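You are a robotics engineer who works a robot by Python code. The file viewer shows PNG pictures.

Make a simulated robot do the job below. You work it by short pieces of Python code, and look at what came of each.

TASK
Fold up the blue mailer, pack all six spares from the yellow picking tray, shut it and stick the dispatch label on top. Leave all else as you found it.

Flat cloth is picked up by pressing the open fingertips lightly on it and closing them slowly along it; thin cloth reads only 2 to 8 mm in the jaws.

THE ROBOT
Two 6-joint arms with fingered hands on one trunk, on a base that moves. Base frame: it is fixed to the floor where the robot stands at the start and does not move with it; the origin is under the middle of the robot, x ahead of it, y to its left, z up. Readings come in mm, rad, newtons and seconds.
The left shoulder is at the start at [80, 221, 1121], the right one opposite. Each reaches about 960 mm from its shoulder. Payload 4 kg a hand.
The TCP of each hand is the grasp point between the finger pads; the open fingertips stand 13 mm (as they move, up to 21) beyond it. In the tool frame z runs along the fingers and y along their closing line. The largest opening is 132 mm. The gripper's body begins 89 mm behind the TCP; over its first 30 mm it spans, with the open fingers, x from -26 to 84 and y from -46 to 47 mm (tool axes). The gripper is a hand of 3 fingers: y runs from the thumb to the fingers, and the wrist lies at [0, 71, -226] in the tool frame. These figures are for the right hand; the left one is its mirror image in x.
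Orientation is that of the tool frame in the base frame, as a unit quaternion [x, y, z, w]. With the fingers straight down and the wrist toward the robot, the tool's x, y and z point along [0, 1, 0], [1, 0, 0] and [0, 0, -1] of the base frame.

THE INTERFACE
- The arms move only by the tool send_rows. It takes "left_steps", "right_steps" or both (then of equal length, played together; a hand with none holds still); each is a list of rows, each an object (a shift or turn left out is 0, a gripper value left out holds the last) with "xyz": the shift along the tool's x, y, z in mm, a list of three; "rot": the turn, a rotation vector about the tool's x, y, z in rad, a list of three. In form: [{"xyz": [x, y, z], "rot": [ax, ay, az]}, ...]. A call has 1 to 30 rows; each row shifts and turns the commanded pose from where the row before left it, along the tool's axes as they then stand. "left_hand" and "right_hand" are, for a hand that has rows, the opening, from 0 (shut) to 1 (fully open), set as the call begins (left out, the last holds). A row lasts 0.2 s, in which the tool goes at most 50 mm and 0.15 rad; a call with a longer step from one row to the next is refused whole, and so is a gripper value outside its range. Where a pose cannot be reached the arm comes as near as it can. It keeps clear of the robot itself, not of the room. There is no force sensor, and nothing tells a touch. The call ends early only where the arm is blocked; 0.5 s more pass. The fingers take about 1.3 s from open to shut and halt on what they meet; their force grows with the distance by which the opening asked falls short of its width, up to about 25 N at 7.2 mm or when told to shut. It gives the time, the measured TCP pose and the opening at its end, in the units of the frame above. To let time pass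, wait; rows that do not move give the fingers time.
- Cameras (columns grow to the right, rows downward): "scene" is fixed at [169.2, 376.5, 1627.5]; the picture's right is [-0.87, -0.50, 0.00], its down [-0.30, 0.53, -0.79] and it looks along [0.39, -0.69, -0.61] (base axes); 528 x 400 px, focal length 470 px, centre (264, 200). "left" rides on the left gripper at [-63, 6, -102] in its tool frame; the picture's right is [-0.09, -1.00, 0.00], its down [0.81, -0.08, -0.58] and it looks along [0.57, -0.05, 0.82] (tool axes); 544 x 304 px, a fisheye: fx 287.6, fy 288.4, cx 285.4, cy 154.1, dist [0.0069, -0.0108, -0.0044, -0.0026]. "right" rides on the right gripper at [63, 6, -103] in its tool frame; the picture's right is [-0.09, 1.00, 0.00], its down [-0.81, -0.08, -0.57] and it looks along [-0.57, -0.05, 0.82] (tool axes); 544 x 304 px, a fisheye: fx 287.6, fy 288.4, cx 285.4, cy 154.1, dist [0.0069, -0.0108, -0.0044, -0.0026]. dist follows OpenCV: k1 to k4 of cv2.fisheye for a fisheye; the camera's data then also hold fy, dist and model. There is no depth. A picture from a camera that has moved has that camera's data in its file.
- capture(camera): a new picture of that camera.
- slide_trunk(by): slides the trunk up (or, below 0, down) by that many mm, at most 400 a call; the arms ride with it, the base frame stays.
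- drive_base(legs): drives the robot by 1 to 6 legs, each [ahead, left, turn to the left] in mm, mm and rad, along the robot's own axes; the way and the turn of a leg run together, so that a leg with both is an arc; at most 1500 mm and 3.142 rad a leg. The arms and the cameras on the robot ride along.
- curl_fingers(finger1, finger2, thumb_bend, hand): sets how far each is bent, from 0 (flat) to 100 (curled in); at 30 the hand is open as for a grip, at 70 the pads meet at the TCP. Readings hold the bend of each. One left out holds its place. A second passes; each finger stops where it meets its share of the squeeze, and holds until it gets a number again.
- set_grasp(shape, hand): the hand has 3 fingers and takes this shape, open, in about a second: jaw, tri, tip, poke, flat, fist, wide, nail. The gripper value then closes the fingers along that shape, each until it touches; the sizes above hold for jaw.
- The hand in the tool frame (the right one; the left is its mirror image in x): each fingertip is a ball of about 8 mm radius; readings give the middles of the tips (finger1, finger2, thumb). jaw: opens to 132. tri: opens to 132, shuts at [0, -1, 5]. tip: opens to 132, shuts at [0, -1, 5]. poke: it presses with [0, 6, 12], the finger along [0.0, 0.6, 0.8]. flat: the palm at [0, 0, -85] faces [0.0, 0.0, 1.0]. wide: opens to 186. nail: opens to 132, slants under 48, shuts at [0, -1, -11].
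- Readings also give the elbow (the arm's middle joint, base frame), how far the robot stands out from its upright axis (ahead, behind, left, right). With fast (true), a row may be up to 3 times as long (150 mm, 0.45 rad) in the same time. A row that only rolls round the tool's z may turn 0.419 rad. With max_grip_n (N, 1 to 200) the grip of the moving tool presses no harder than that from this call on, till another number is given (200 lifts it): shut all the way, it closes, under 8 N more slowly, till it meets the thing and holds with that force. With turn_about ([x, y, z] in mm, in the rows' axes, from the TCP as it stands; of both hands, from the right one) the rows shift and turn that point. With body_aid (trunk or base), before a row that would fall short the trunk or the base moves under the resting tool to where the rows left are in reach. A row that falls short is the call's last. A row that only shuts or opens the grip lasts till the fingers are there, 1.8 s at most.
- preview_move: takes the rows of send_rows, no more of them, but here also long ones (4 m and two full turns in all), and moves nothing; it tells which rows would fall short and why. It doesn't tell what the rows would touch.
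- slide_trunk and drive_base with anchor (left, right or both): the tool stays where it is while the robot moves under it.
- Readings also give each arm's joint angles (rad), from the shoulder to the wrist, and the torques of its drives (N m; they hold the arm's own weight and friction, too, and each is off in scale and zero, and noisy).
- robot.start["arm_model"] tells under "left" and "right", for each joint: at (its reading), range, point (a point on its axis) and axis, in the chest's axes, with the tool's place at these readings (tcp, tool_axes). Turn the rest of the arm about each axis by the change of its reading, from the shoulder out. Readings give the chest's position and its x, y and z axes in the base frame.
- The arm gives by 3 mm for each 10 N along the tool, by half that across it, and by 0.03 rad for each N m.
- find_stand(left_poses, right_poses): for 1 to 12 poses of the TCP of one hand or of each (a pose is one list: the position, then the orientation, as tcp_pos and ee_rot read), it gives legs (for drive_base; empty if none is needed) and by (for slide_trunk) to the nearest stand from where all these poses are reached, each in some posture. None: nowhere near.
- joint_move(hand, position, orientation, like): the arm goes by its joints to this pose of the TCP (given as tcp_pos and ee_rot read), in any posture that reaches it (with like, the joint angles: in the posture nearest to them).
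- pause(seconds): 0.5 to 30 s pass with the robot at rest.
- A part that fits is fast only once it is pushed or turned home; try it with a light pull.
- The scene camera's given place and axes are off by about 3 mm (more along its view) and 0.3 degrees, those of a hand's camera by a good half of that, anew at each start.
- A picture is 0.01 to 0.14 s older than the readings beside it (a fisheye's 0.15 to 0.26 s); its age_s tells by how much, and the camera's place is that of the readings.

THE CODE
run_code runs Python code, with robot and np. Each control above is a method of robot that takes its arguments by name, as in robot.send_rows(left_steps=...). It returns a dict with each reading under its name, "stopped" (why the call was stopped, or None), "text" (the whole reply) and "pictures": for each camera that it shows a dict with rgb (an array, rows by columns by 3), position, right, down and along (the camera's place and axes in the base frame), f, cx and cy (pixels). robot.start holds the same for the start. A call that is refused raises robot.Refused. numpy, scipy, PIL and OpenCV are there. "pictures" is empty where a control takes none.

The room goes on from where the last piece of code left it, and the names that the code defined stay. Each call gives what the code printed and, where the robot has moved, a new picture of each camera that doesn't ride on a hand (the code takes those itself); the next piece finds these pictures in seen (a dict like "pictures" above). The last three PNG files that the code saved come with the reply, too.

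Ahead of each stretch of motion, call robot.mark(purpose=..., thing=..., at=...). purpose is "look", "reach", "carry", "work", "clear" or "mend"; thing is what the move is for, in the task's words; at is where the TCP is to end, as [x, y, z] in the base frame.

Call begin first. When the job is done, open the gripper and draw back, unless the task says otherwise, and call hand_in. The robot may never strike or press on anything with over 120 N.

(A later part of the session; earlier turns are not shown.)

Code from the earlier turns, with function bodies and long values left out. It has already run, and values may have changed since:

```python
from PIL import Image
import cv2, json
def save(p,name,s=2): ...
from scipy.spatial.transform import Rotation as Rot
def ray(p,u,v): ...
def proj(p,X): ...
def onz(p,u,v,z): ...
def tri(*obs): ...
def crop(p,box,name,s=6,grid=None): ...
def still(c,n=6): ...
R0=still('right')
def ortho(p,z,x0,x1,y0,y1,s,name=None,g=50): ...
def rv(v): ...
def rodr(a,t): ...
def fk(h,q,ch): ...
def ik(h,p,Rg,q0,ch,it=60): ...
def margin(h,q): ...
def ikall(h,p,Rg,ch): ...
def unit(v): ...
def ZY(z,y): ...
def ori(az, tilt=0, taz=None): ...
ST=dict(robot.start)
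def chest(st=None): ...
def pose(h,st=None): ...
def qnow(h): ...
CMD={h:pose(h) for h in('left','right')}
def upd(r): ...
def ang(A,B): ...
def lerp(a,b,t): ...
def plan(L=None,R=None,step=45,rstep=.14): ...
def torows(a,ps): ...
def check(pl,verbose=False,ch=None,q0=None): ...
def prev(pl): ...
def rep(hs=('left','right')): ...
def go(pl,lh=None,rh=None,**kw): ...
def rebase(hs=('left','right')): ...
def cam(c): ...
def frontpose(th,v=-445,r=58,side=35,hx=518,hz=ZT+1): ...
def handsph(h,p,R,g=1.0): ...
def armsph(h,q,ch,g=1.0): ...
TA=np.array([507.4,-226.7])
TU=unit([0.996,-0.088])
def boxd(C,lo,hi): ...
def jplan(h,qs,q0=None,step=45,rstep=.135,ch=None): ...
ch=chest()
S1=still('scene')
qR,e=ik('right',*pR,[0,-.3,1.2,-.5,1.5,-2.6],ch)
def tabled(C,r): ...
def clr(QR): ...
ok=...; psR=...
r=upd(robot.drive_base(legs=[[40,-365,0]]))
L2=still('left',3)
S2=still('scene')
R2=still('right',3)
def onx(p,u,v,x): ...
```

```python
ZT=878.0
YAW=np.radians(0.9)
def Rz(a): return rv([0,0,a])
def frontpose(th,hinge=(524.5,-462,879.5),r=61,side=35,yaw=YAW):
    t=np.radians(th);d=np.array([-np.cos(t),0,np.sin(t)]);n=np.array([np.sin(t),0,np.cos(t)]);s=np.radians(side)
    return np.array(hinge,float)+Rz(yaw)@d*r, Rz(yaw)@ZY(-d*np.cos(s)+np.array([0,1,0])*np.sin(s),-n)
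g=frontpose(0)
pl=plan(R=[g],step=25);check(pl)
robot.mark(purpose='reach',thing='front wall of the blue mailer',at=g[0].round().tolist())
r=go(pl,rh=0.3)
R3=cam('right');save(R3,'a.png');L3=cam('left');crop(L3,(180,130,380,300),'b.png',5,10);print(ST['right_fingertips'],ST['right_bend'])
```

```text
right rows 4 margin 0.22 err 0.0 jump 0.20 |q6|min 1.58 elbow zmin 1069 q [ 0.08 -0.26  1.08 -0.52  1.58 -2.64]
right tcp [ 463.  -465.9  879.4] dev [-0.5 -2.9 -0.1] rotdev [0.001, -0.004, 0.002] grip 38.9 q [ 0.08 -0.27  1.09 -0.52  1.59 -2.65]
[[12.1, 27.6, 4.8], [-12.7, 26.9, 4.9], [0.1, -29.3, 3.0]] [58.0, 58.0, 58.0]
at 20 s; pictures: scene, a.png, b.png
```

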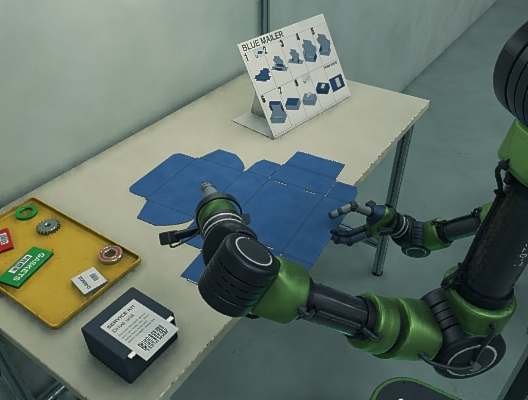

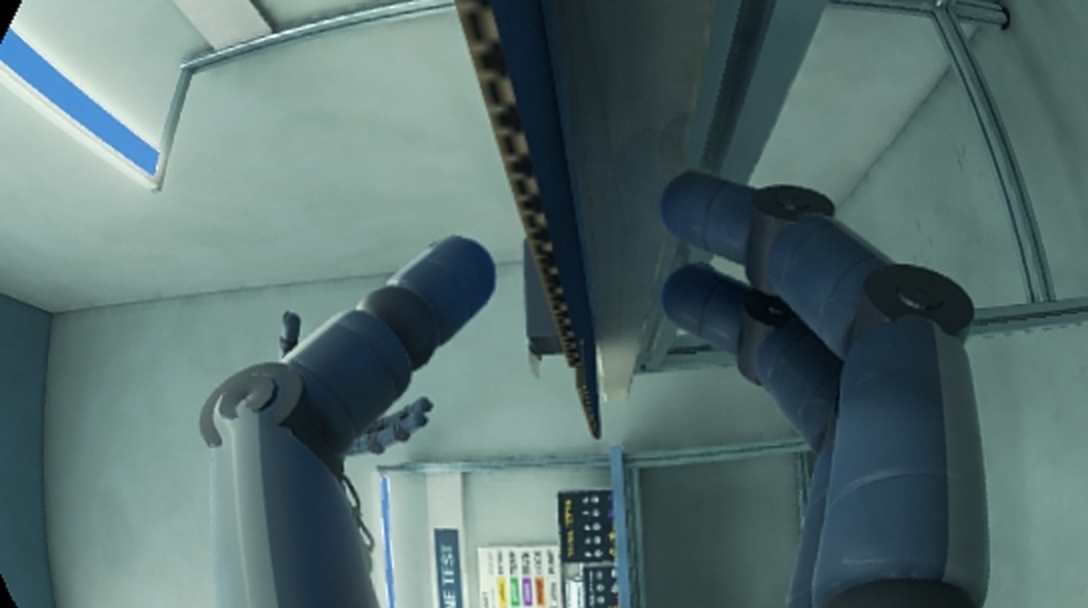

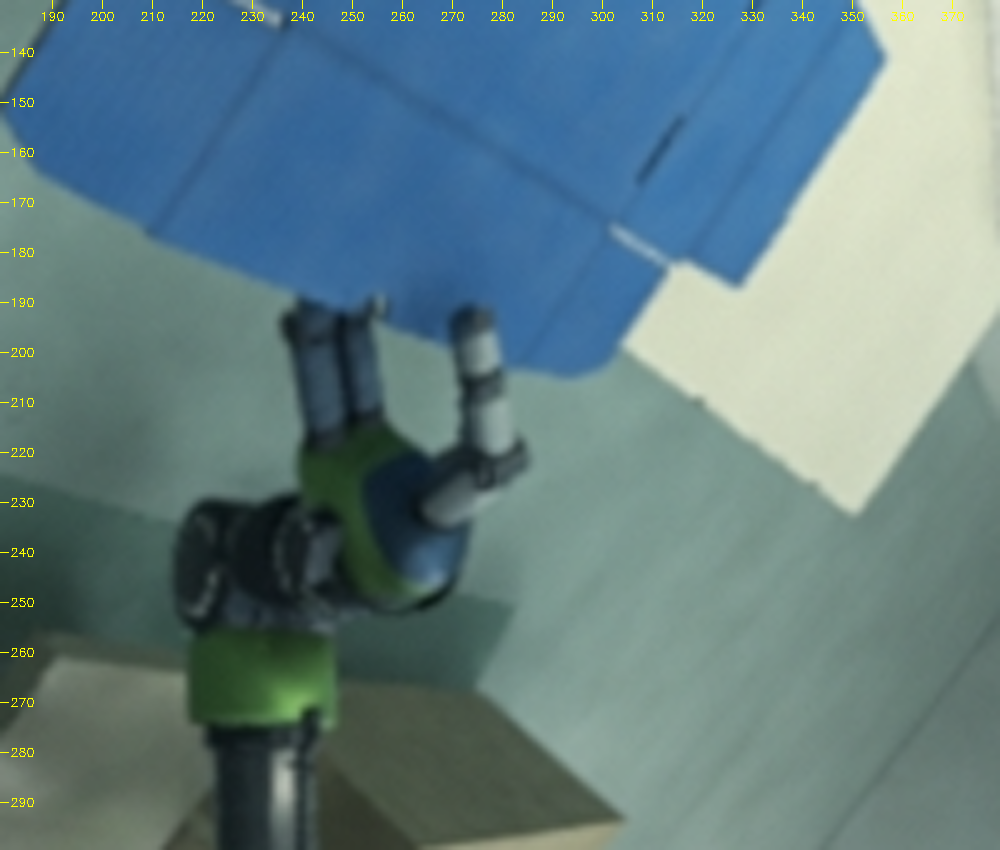

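```python
robot.mark(purpose='work',thing='front wall of the blue mailer',at=frontpose(50)[0].round().tolist())
r=go({'right':[CMD['right']]},rh=0.0);print(ST['right_fingertips'],ST['right_bend'],ST['right_joint torques'])
R4=cam('right')
pl={'right':[frontpose(t) for t in np.linspace(0,50,9)[1:]]};check(pl)
r=go(pl);print(ST['right_fingertips'],ST['right_bend'],ST['right_joint torques'])
R5=cam('right');Image.fromarray(np.vstack([R4['rgb'],R5['rgb']])).resize((1088,1216),Image.LANCZOS).save('a.png');L3=cam('left');crop(L3,(140,0,420,300),'b.png',4,10)
```

```text
right tcp [ 463.5 -465.6  879.6] dev [-0.  -2.6  0.1] rotdev [-0.0, -0.003, 0.002] grip 1.1 q [ 0.08 -0.27  1.09 -0.52  1.59 -2.65]
[[11.8, 4.0, 3.8], [-12.4, 4.2, 4.1], [-0.6, -8.8, 2.8]] [72.0, 72.0, 68.0] [-2.35, 1.82, -0.68, 4.54, 0.24, 0.91, 0.02]
right rows 8 margin 0.45 err 0.1 jump 0.36 |q6|min 0.53 elbow zmin 1075 q [ 0.06 -0.49  1.96 -1.55  0.53 -1.18]
right tcp [ 485.9 -464.   927.6] dev [ 0.6 -1.4  1.4] rotdev [0.0, -0.004, 0.004] grip 0.5 q [ 0.07 -0.49  1.97 -1.53  0.55 -1.2 ]
[[11.7, 2.8, 5.3], [-11.4, 9.1, 6.6], [-0.4, -8.4, 2.7]] [72.0, 69.0, 69.0] [-2.0, 1.57, -0.65, 7.16, 0.51, 0.23, 0.23]
at 25 s; pictures: scene, a.png, b.png
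```

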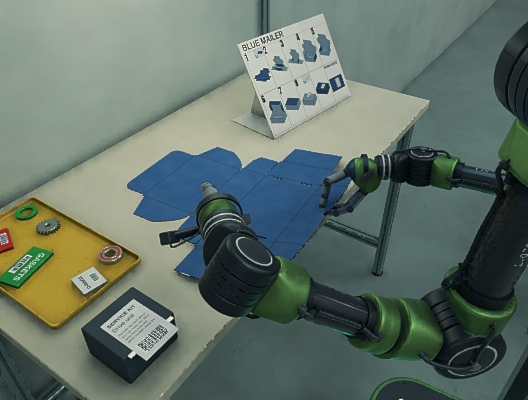

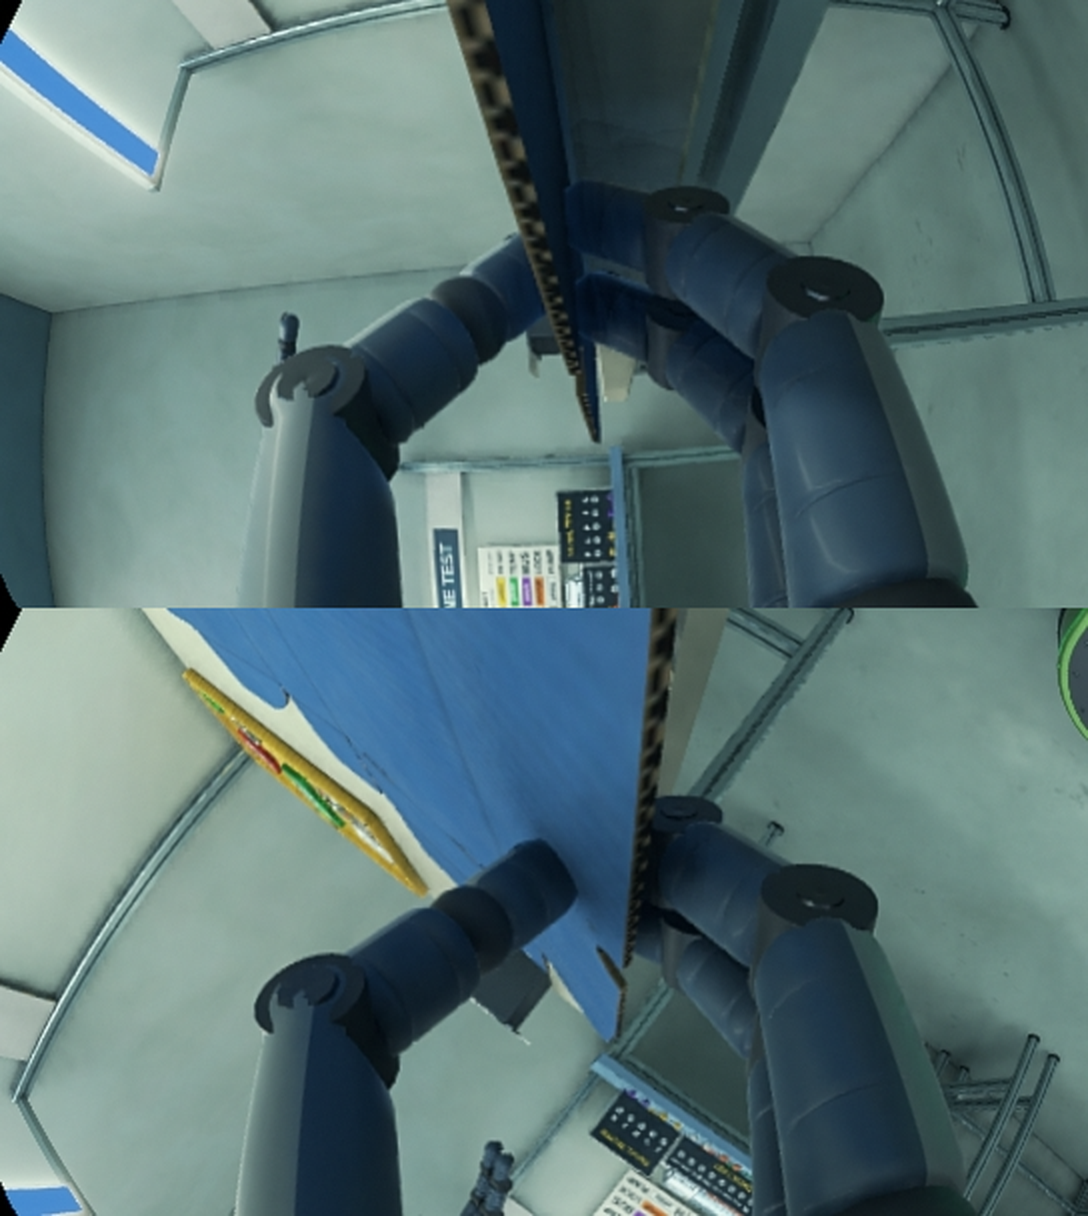

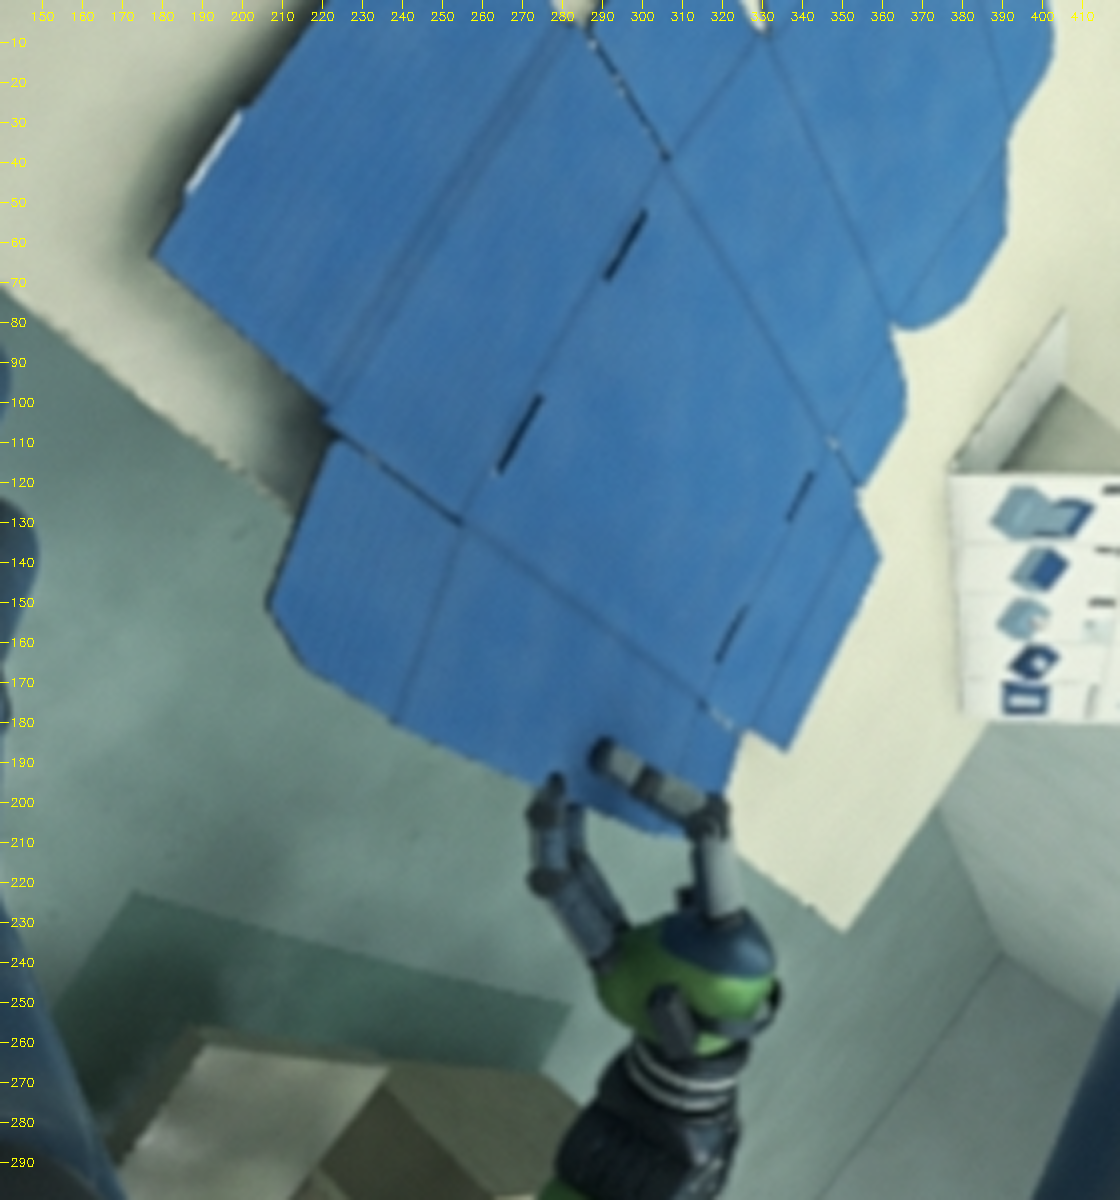

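```python
from scipy.optimize import least_squares
HU,HV=82.3,127.
# panel: parent, hinge origin (parent 2D), outward dir (parent 2D), polygon (out, along) ; along = z x out
def sym(pts): return pts+[(a,-b) for a,b in pts[::-1]]
ear=[(0,2.5),(79,2.5),(79,62),(56,73),(0,78)]
dust=[(0,2),(20,6),(36,16),(56,42),(73,68),(73,122),(0,152)]
def mir(p,s): return [(a,b*s) for a,b in p]
PAN={'F':('base',(-HU,0),(-1,0),sym([(0,124.3),(78.5,124.3),(78.5,11),(68,0)])),
 'B':('base',(HU,0),(1,0),sym([(0,124.5),(79.5,124.5)])),
 'FL':('F',(0,-124.3),(0,-1),mir(ear,1)),'FR':('F',(0,124.3),(0,1),mir(ear,-1)),
 'BL':('B',(0,124.5),(0,1),mir(ear,-1)),'BR':('B',(0,-124.5),(0,-1),mir(ear,1)),
 'lid':('B',(79.5,0),(1,0),sym([(0,116.5),(160,116.5)])),
 'DL':('lid',(0,116.5),(0,1),mir(dust,-1)),'DR':('lid',(0,-116.5),(0,-1),mir(dust,1)),
 'T':('lid',(160,0),(1,0),sym([(0,111),(57,111),(68,106),(72,96)])),
 'OL':('base',(0,HV),(0,1),sym([(0,81.5),(80,81.5)])),'SL':('OL',(80,0),(1,0),sym([(0,79),(7.5,79)])),'IL':('SL',(7.5,0),(1,0),sym([(0,78),(77,76)])),
 'OR':('base',(0,-HV),(0,-1),sym([(0,81.5),(80,81.5)])),'SR':('OR',(80,0),(1,0),sym([(0,79),(7.5,79)])),'IR':('SR',(7.5,0),(1,0),sym([(0,78),(77,76)]))}
BX=dict(x=606.,y=-437.,z=879.5,yaw=.9,pitch=0.,roll=0.,**{k:0. for k in PAN})
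def frames(b):
    F={'base':(np.array([b['x'],b['y'],b['z']]),Rot.from_euler('ZYX',[b['yaw'],b['pitch'],b['roll']],degrees=True).as_matrix())}
    for k,(par,o,d,poly) in PAN.items():
        p,R=F[par];t=np.radians(b[k]);dx=np.array([d[0],d[1],0.]);z=np.array([0,0,1.]);dy=np.cross(z,dx)
        F[k]=(p+R@np.array([o[0],o[1],0.]),R@np.stack([dx*np.cos(t)+z*np.sin(t),dy,z*np.cos(t)-dx*np.sin(t)],1))
    return F
def poly(k): return sym([(HU,HV),(-HU,HV)]) if k=='base' else PAN[k][3]
def P3(b,k,a,c,n=0): p,R=frames(b)[k];return p+R@np.array([a,c,n],float)
def overlay(p,b,name=None,box=None,s=3,only=None,pts=None,grid=20):
    H,W=p['rgb'].shape[:2];x0,y0,x1,y1=box or(0,0,W,H)
    im=cv2.resize(p['rgb'][y0:y1,x0:x1],None,fx=s,fy=s,interpolation=cv2.INTER_CUBIC)
    if b:
      F=frames(b)
      for k,(o,R) in F.items():
        if only and k not in only: continue
        V=np.array([o+R@np.array([a,c,0]) for a,c in poly(k)]);V=np.vstack([V,V[:1]])
        X=np.vstack([V[i]+(V[i+1]-V[i])*np.linspace(0,1,9)[:,None] for i in range(len(V)-1)])
        uv=(proj(p,X)-[x0-.5,y0-.5])*s
        for i in range(len(uv)-1):
            if np.abs(uv[i:i+2]).max()<3000 and np.linalg.norm(uv[i]-uv[i+1])<300 and (X[i]-p['position'])@p['along']>5: cv2.line(im,tuple(uv[i].round().astype(int)),tuple(uv[i+1].round().astype(int)),(255,120,0),1,cv2.LINE_AA)
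    if pts is not None:
        for u in (proj(p,pts)-[x0-.5,y0-.5])*s: cv2.circle(im,tuple(u.round().astype(int)),3,(255,0,255),-1)
    if grid:
        for u in range((x0//grid+1)*grid,x1,grid):
            X=int((u-x0+.5)*s); cv2.line(im,(X,0),(X,8),(255,255,0),1); cv2.putText(im,str(u),(X-12,20),0,.4,(255,255,0),1)
        for v in range((y0//grid+1)*grid,y1,grid):
            Y=int((v-y0+.5)*s); cv2.line(im,(0,Y),(8,Y),(255,255,0),1); cv2.putText(im,str(v),(10,Y+4),0,.4,(255,255,0),1)
    if name: Image.fromarray(im).save(name)
    return im
def fit(b,keys,obs,extra=None):
    """obs: (picture,panel,a,c,u,v)"""
    def res(x):
        bb=dict(b,**dict(zip(keys,x)));r=[proj(p,P3(bb,k,a,c))[0]-[u,v] for p,k,a,c,u,v in obs]
        return np.r_[np.concatenate(r),(x-x0)*.003,extra(bb) if extra else []]
    x0=np.array([b[k] for k in keys],float);s=least_squares(res,x0,loss='soft_l1')
    bb=dict(b,**dict(zip(keys,s.x)));print({k:round(float(bb[k]),1) for k in keys},'res',np.linalg.norm(s.fun[:2*len(obs)].reshape(-1,2),axis=1).round(1));return bb
B0=dict(BX)
obs=[(L3,'IL',77,76,177,63.5),(L3,'base',-HU,HV,254.5,130),(L3,'base',HU,HV,306,39),(L3,'base',-HU,-HV,315,175.5),(L3,'base',HU,-HV,347.5,110.5),(L3,'IR',77,-76,336,187.5),(L3,'IR',77,76,360,138.5),
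 (L3,'F',78.5,-124.3,238,179.5),(L3,'FL',79,62,206,151),(L3,'B',79.5,118,330.5,7),(L3,'B',79.5,-118,362.5,80.5)]
def onT(bb): return [(P3(bb,'T',72,96)[2]-879.5),(P3(bb,'T',72,-96)[2]-879.5)]
BX=fit(BX,['x','y','z','yaw','pitch','roll','F','B'],obs,onT)
S3=cam('scene');overlay(S3,BX,'a.png',(110,130,400,320),5);overlay(L3,BX,'b.png',(140,0,420,300),4);overlay(R5,BX,'c.png',s=2)
print(P3(BX,'F',0,0),P3(BX,'B',0,0),P3(BX,'lid',0,0))
```

```text
{'x': 625.8, 'y': -436.8, 'z': 892.7, 'yaw': 0.2, 'pitch': 7.6, 'roll': 0.2, 'F': 11.8, 'B': 7.2} res [0.3 1.4 1.1 1.3 0.9 0.7 0.4 1.1 0.6 2.3 0.7]
[ 544.2  -437.13  903.64] [ 707.34 -436.56  881.77] [ 786.84 -436.32  881.16]
at 25 s; pictures: a.png, b.png, c.png
```

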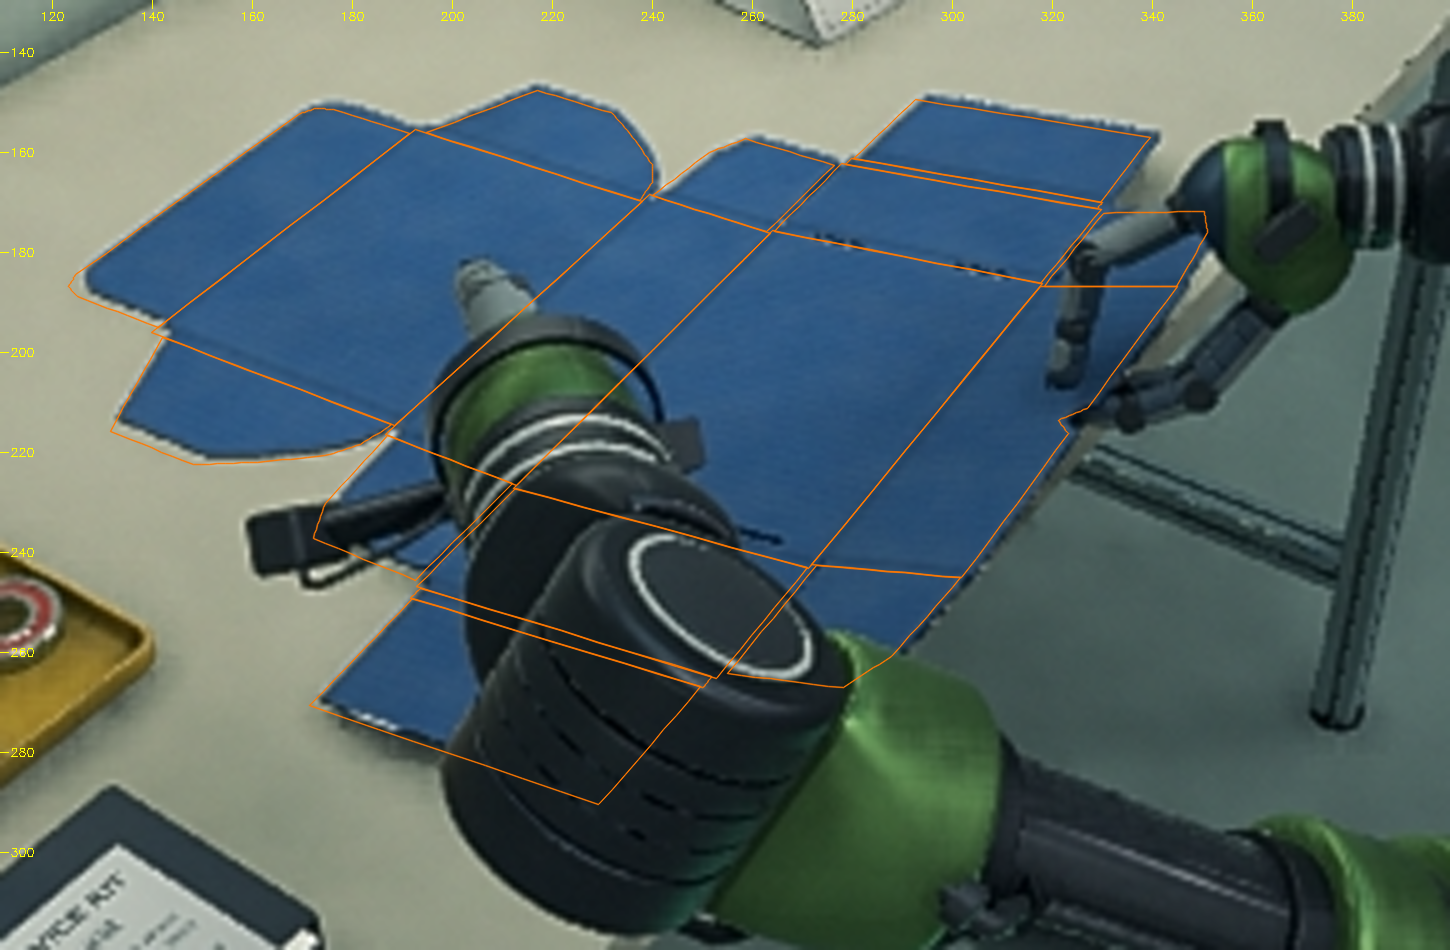

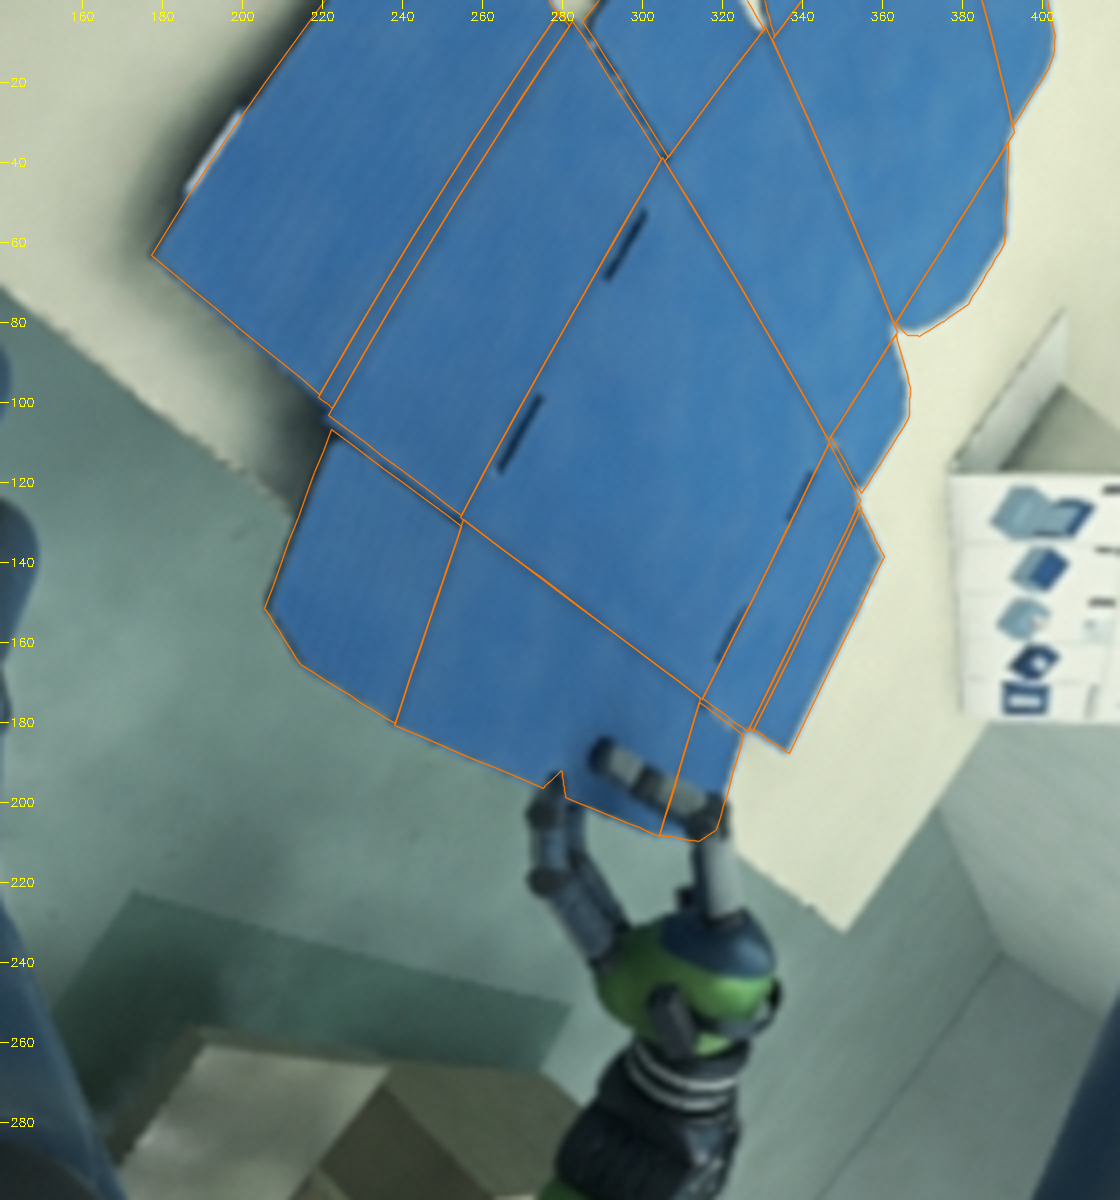

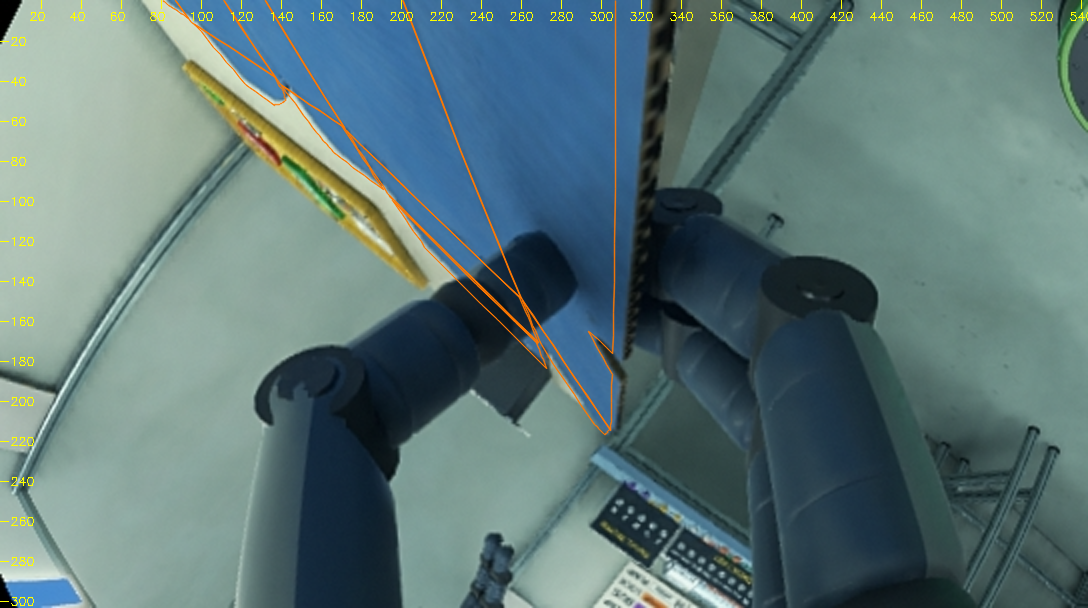

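```python
p,R=CMD['right']
pl=plan(R=[(p+[-5,0,125],R)],step=25);check(pl)
robot.mark(purpose='work',thing='blue mailer',at=(p+[-5,0,125]).round().tolist())
r=go(pl);print(ST['right_fingertips'],ST['right_bend'],ST['right_joint torques'])
def snap():
    global S,L,Rr
    S,L,Rr=cam('scene'),cam('left'),cam('right')
snap()
overlay(S,None,'a.png',(110,100,400,320),5,grid=10);overlay(L,None,'b.png',(140,0,440,300),4,grid=10);overlay(Rr,None,'c.png',s=2)
```

```text
right rows 6 margin 0.22 err 0.0 jump 0.13 |q6|min 0.53 elbow zmin 1093 q [ 0.06 -0.51  2.34 -2.09  0.62 -0.54]
right tcp [ 480.2 -466.8 1050.1] dev [-0.1 -4.2 -1.1] rotdev [0.004, 0.004, 0.004] grip 0.1 q [ 0.08 -0.51  2.34 -2.07  0.64 -0.56]
[[11.7, 2.8, 5.3], [-11.9, 5.7, 5.6], [0.3, -8.9, 2.6]] [72.0, 70.0, 69.0] [-3.0, 1.67, -0.71, 7.9, 0.63, -0.13, 0.19]
at 27 s; pictures: scene, a.png, b.png, c.png
```

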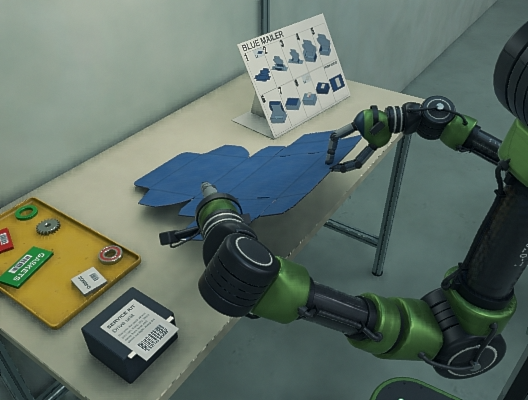

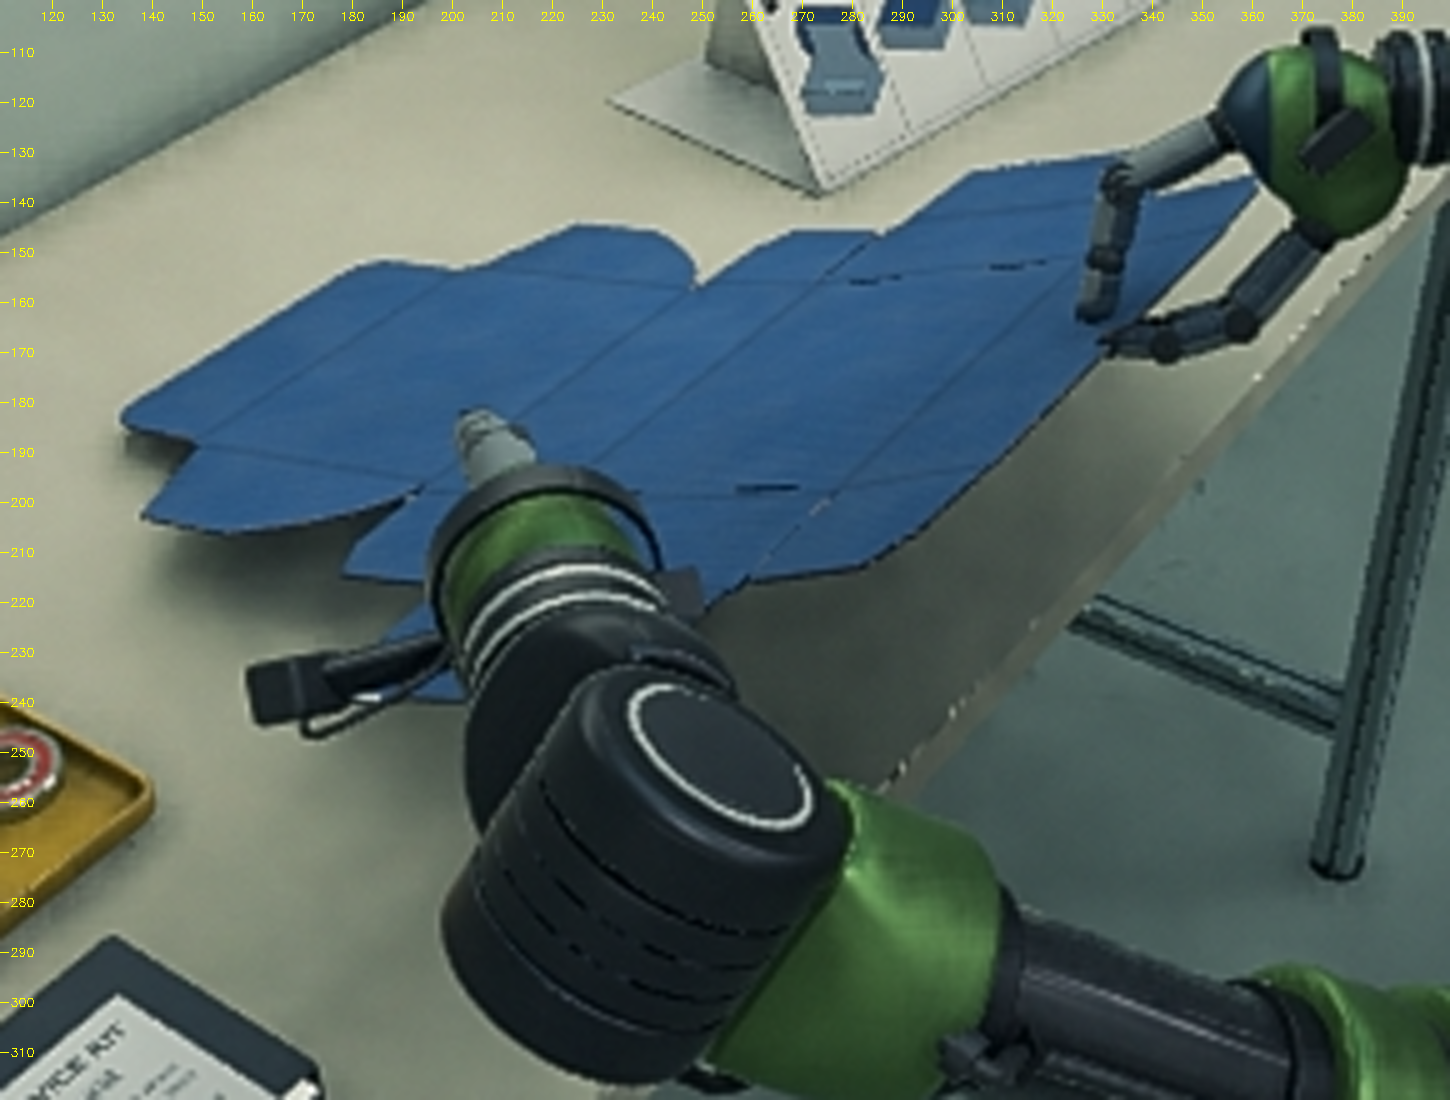

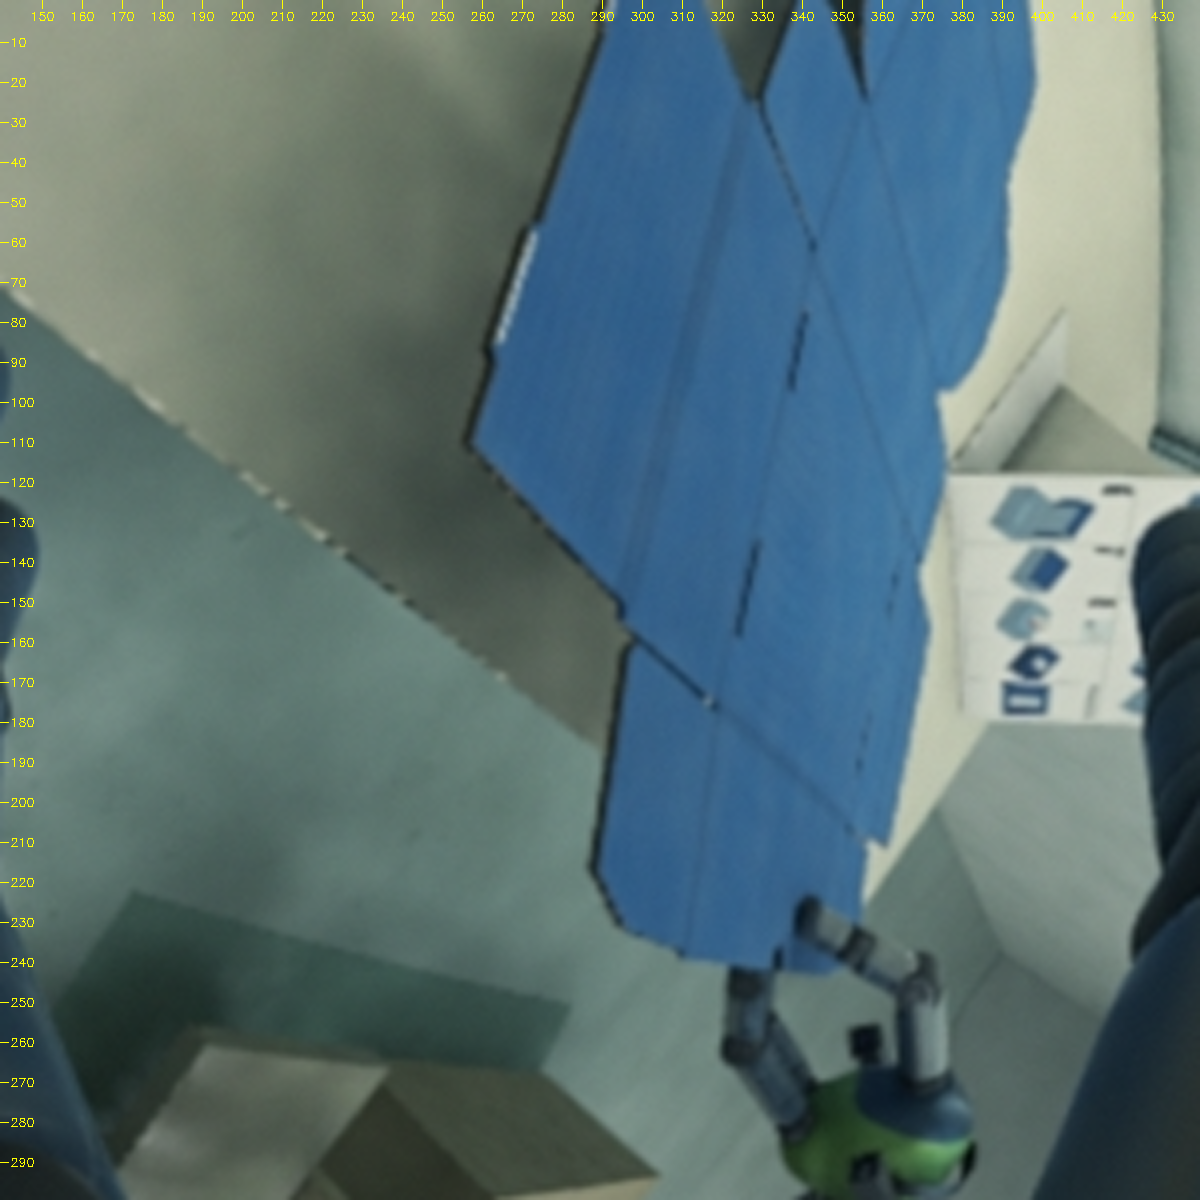

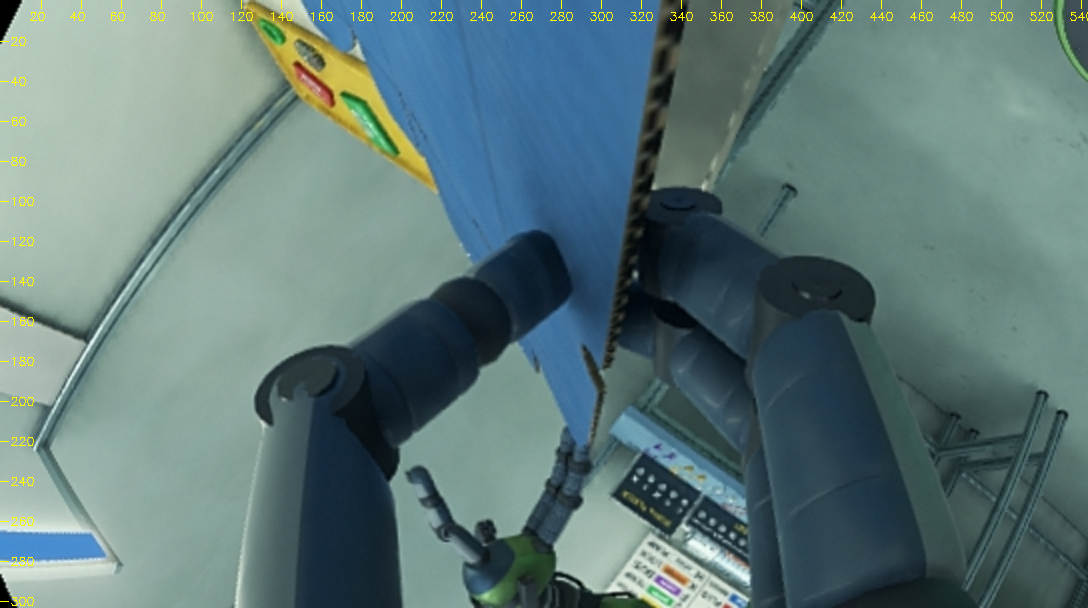

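```python
obs=[(L,'IL',77,76,256.5,111),(L,'base',-HU,HV,317.5,175.5),(L,'base',HU,HV,343,61),(L,'base',-HU,-HV,354.5,208),(L,'IR',77,-76,361.5,211),(L,'IR',77,76,372,156),
 (L,'F',78.5,-124.3,310.5,239),(L,'FL',79,62,287,217),(L,'B',79.5,118,356,24.5),(L,'B',79.5,-118,373.5,98),
 (S,'DL',73,-122,137.7,203),(S,'lid',160,114,148.5,188.5),(S,'B',79.5,118,193.5,197.5),(S,'B',79.5,-118,249,157.3),(S,'DR',73,122,225,144.5),(S,'BL',79,-62,178,214),(S,'IR',77,76,303.5,134),(S,'base',-HU,HV,275,200.5)]
BX=fit(dict(BX,z=980,pitch=20),['x','y','z','yaw','pitch','roll','F','B','lid'],obs,onT)
for k,a,c in[('F',0,0),('B',0,0),('lid',0,0),('T',0,0),('T',72,0),('DL',73,-68),('DL',73,-122),('BL',79,-2.5),('BL',79,-62),('IL',77,-76),('IL',77,76),('lid',0,116)]:print(k,a,c,P3(BX,k,a,c))
overlay(S,BX,'a.png',(110,100,400,320),4)
```

```text
{'x': 611.3, 'y': -442.0, 'z': 986.5, 'yaw': 0.0, 'pitch': 22.2, 'roll': 3.6, 'F': 7.3, 'B': 5.6, 'lid': 4.5} res [0.5 0.8 2.3 4.2 1.5 1.6 0.6 0.7 2.3 0.9 1.7 0.7 0.4 2.2 1.4 2.5 1.2 0.4]
F 0 0 [ 535.14 -442.05 1017.64]
B 0 0 [ 687.5  -442.    955.38]
lid 0 0 [ 763.68 -442.46  932.62]
T 0 0 [ 920.08 -444.17  898.91]
T 72 0 [ 990.46 -444.94  883.74]
DL 73 -68 [ 834.61 -254.06  929.39]
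DL 73 -122 [ 887.39 -254.64  918.01]
BL 79 -2.5 [ 694.69 -238.92  966.57]
BL 79 -62 [ 751.7  -239.26  949.54]
IL 77 -76 [ 688.53 -151.08  974.82]
IL 77 76 [ 547.83 -151.13 1032.32]
lid 0 116 [ 766.41 -326.69  939.41]
at 27 s; pictures: a.png
```

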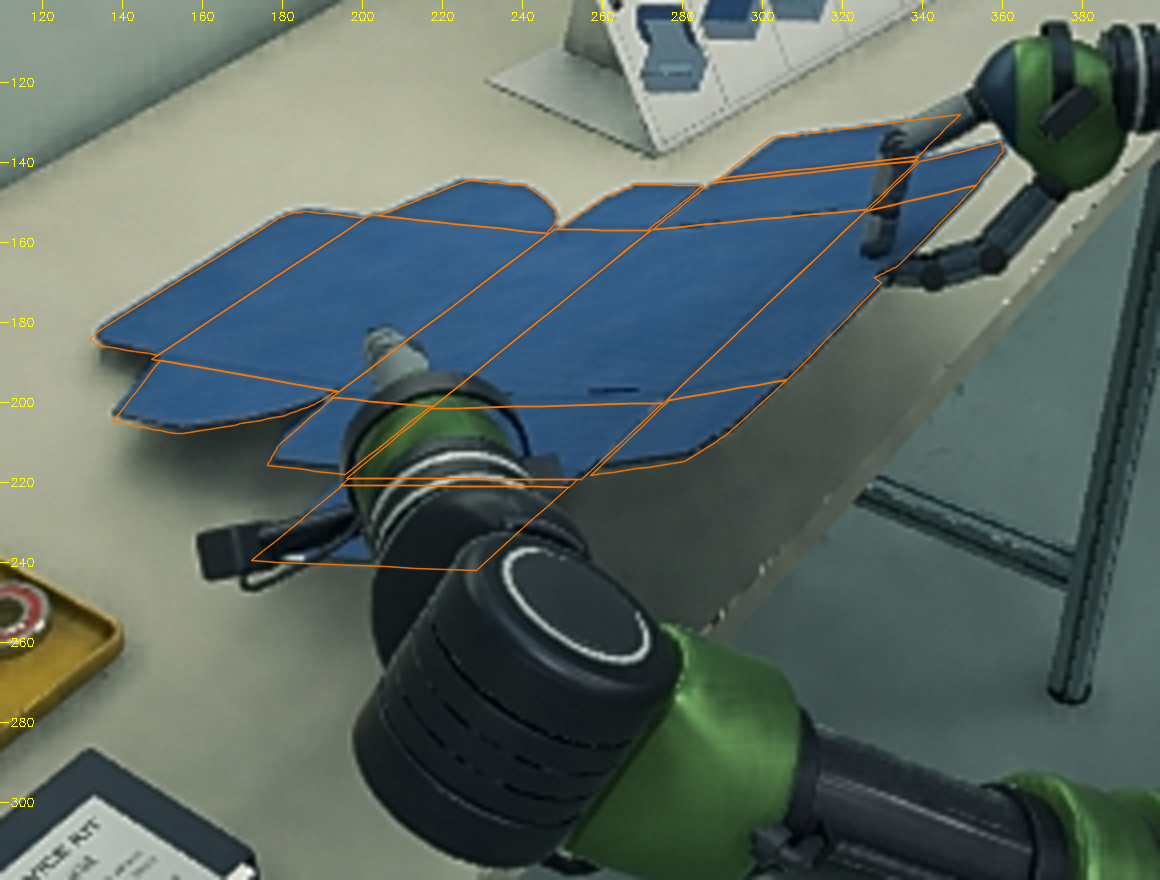

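```python
TC=dict(R0);TC.update(position=np.array([63,6,-103.]),right=unit([-0.09,1,0]),down=unit([-0.81,-0.08,-0.57]),along=unit([-0.57,-0.05,0.82]))
for nm,u,v,x in[('open PIP',487,157,22),('open DIP',466,105,20),('open thPIP',107,205,10),('open thDIP',134,158,8),('.6 PIP',487,156,22),('.6 DIP',437,104,20),('.3 PIP',459,148,22),('.3 DIP',395,101,20),('shut PIP',412,146,22),('shut DIP',343,102,20),('shut thPIP',156,189,10),('shut thDIP',235,153,8),('shut prox',440,300,20),('shut thprox',160,300,8),('open prox',456,300,20),('open thprox',135,300,8)]:
    print(nm,onx(TC,u,v,x))
# right hand seen from the scene camera now
p,R=pose('right');Sp=dict(S);Sp.update(position=R.T@(S['position']-p),right=R.T@S['right'],down=R.T@S['down'],along=R.T@S['along'])
for nm,u,v,x in[('th tip',329,161,0),('th PIP',333,135,0),('th base',353,125,0),('f2 PIP',357.5,164.5,-12),('f2 DIP',343,169,-12),('f2 base',373,148,-12),('body c',374,128,0),('box',377,128,-45)]: print(nm,onx(Sp,u,v,x))
print(Sp['along'])
```

```text
open PIP [ 22.    55.38 -52.15]
open DIP [ 20.    69.3  -18.18]
open thPIP [ 10.   -55.95 -47.7 ]
open thDIP [  8.   -59.29 -18.81]
.6 PIP [ 22.    55.65 -51.73]
.6 DIP [ 20.    57.02 -16.84]
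.3 PIP [ 22.    48.73 -47.14]
.3 DIP [ 20.    41.54 -13.27]
shut PIP [ 22.    35.38 -44.59]
shut DIP [ 20.    22.63 -11.98]
shut thPIP [ 10.   -39.52 -40.59]
shut thDIP [  8.   -16.56 -20.93]
shut prox [ 20.    27.16 -85.53]
shut thprox [  8.   -27.23 -77.01]
open prox [ 20.    30.02 -86.28]
open thprox [  8.   -33.87 -77.88]
th tip [ 0.   -6.41 -1.17]
th PIP [  0.   -44.24 -45.63]
th base [  0.   -31.41 -92.34]
f2 PIP [-12.    39.82 -42.92]
f2 DIP [-12.    26.19 -12.74]
f2 base [-12.    34.55 -91.4 ]
body c [   0.      4.33 -121.93]
box [ -45.      2.36 -122.51]
[0.98 0.1  0.18]
at 27 s; pictures: none, as the robot has not moved
```

```python
FB=np.array([0,30,46,58,70]);FP=np.array([[(55,-51),(82,-28),(102,-12)],[(55,-51),(68,-18),(74,5)],[(55,-51),(57,-17),(47,5)],[(49,-47),(41,-13),(28,5)],[(39,-44),(22,-13),(8,5)]],float)
def fchain(b): return np.array([[np.interp(b,FB,FP[:,j,k]) for k in(0,1)] for j in range(3)])
def handsph(h,p,R,g=1.0,bends=None,names=False):
    sx=1 if h=='right' else -1
    bends=bends or [70-40*g]*3
    S_=[((0,4,-122),43,'body'),((0,22,-168),38,'flange'),((0,71,-226),58,'wrist'),((64*sx,6,-105),20,'cam'),((45*sx,8,-125),12,'cam'),((-40*sx,2,-122),14,'box')]
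    for nm,x,sy,b in[('f1',12*sx,1,bends[0]),('f2',-12*sx,1,bends[1]),('th',0,-1,bends[2])]:
        c=np.vstack([[28,-92],fchain(b)])
        for j,(n,r0,r1) in enumerate([(5,11,11),(4,11,9.5),(3,9.5,8)]):
            for t in (np.arange(n)+1)/n:
                yz=c[j]+(c[j+1]-c[j])*t;S_.append(((x,sy*yz[0],yz[1]),r0+(r1-r0)*t,nm+('tip' if j==2 and t==1 else 'pmd'[j])))
    C=p+np.array([c for c,r,n in S_],float)@R.T;r=np.array([r for c,r,n in S_],float)
    return (C,r,[n for c,r,n in S_]) if names else (C,r)
def polyd(Q,V):
    V=np.array(V,float);A=V;B=np.roll(V,-1,0);D=B-A;L2_=np.maximum((D**2).sum(1),1e-9)
    t=np.clip(((Q[:,None]-A)*D).sum(2)/L2_,0,1);d=np.linalg.norm(Q[:,None]-(A+t[...,None]*D),axis=2).min(1)
    ins=(((A[:,1]>Q[:,None,1])!=(B[:,1]>Q[:,None,1]))&(Q[:,None,0]<A[:,0]+D[:,0]*(Q[:,None,1]-A[:,1])/np.where(D[:,1]==0,1e-9,D[:,1]))).sum(1)%2==1
    return np.where(ins,0,d)
def clear(h,p,R,b,g=0.,bends=None,lim=12,arm=None):
    C,r,N=handsph(h,p,R,g,bends,True);out=[]
    if arm is not None:
        pts=fk(h,arm,chest())[2];C=np.vstack([C]+[pts[2]+(pts[4]-pts[2])*t for t in np.linspace(0,1,9)]);r=np.r_[r,[45]*9];N=N+['forearm']*9
    for k,(o,Rk) in frames(b).items():
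        Q=(C-o)@Rk;d=np.hypot(polyd(Q[:,:2],poly(k)),Q[:,2])-r-1.2;i=d.argmin()
        if d[i]<lim: out.append('%s:%s %.0f%s'%(k,N[i],d[i],'i' if Q[i,2]>0 else 'o'))
    d=np.where((C[:,:2]-TA-[6,-11])@TU>-r*.7,C[:,2]-r-ZT,99);i=d.argmin()
    if d[i]<lim: out.append('table:%s %.0f'%(N[i],d[i]))
    return out
def hh(pl_,pr_,gl=0.,gr=0.):
    A,ra,Na=handsph('left',*pl_,gl,names=True);B,rb,Nb=handsph('right',*pr_,gr,names=True)
    d=np.linalg.norm(A[:,None]-B,axis=2)-ra[:,None]-rb;i,j=np.unravel_index(d.argmin(),d.shape);return round(d.min()),Na[i],Nb[j]
ch=chest()
for az in(180,160,140,110,90):
  for tilt in(60,75):
    R=ori(az,tilt,-90);p=np.array([770,-290,915.])
    q,e=ik('left',p,R,[0,.4,1,1.5,-1,2],ch);print(az,tilt,q,'m%.2f e%.0f'%(margin('left',q),e),clear('left',p,R,BX,arm=q))
```

```text
180 60 [ 0.08  0.72  0.48  1.36 -0.82  2.65] m0.36 e0 ['BL:f2p -10o', 'DL:thm -1o']
180 75 [ 0.12  0.8   0.2   1.75 -0.93  2.39] m0.17 e35 ['BL:f2p 1o', 'DL:thm 5o', 'table:cam -18']
160 60 [ 0.1   0.95  0.03  1.78 -0.99  1.89] m0.00 e10 ['BL:f2p -3o', 'DL:thm -6o']
160 75 [ 0.13  0.78  0.2   1.93 -1.12  2.02] m0.17 e52 ['BL:f2tip 12o', 'DL:thm -1o', 'table:cam -16']
140 60 [ 0.12  0.83  0.2   1.78 -1.2   1.71] m0.17 e39 ['BL:f2p 9o', 'DL:thm -7o']
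140 75 [ 0.13  0.77  0.2   2.01 -1.34  1.72] m0.17 e76 ['DL:thm -4o', 'table:cam -7']
110 60 [ 0.13  0.72  0.43  1.76 -1.53  1.45] m0.40 e70 ['BL:thm 4i', 'DL:thm -5o']
110 75 [ 0.14  0.66  0.43  2.04 -1.67  1.48] m0.34 e118 ['BL:thm 5o', 'DL:thm -1o', 'table:wrist -27']
90 60 [ 0.13  0.74  0.43  1.7  -1.78  1.2 ] m0.23 e99 ['BL:thm -4o', 'DL:thm 1o']
90 75 [ 0.14  0.68  0.43  2.01 -1.93  1.25] m0.08 e154 ['BL:thm -3i', 'DL:thd 3o', 'table:wrist -31']
at 27 s; pictures: none, as the robot has not moved
```

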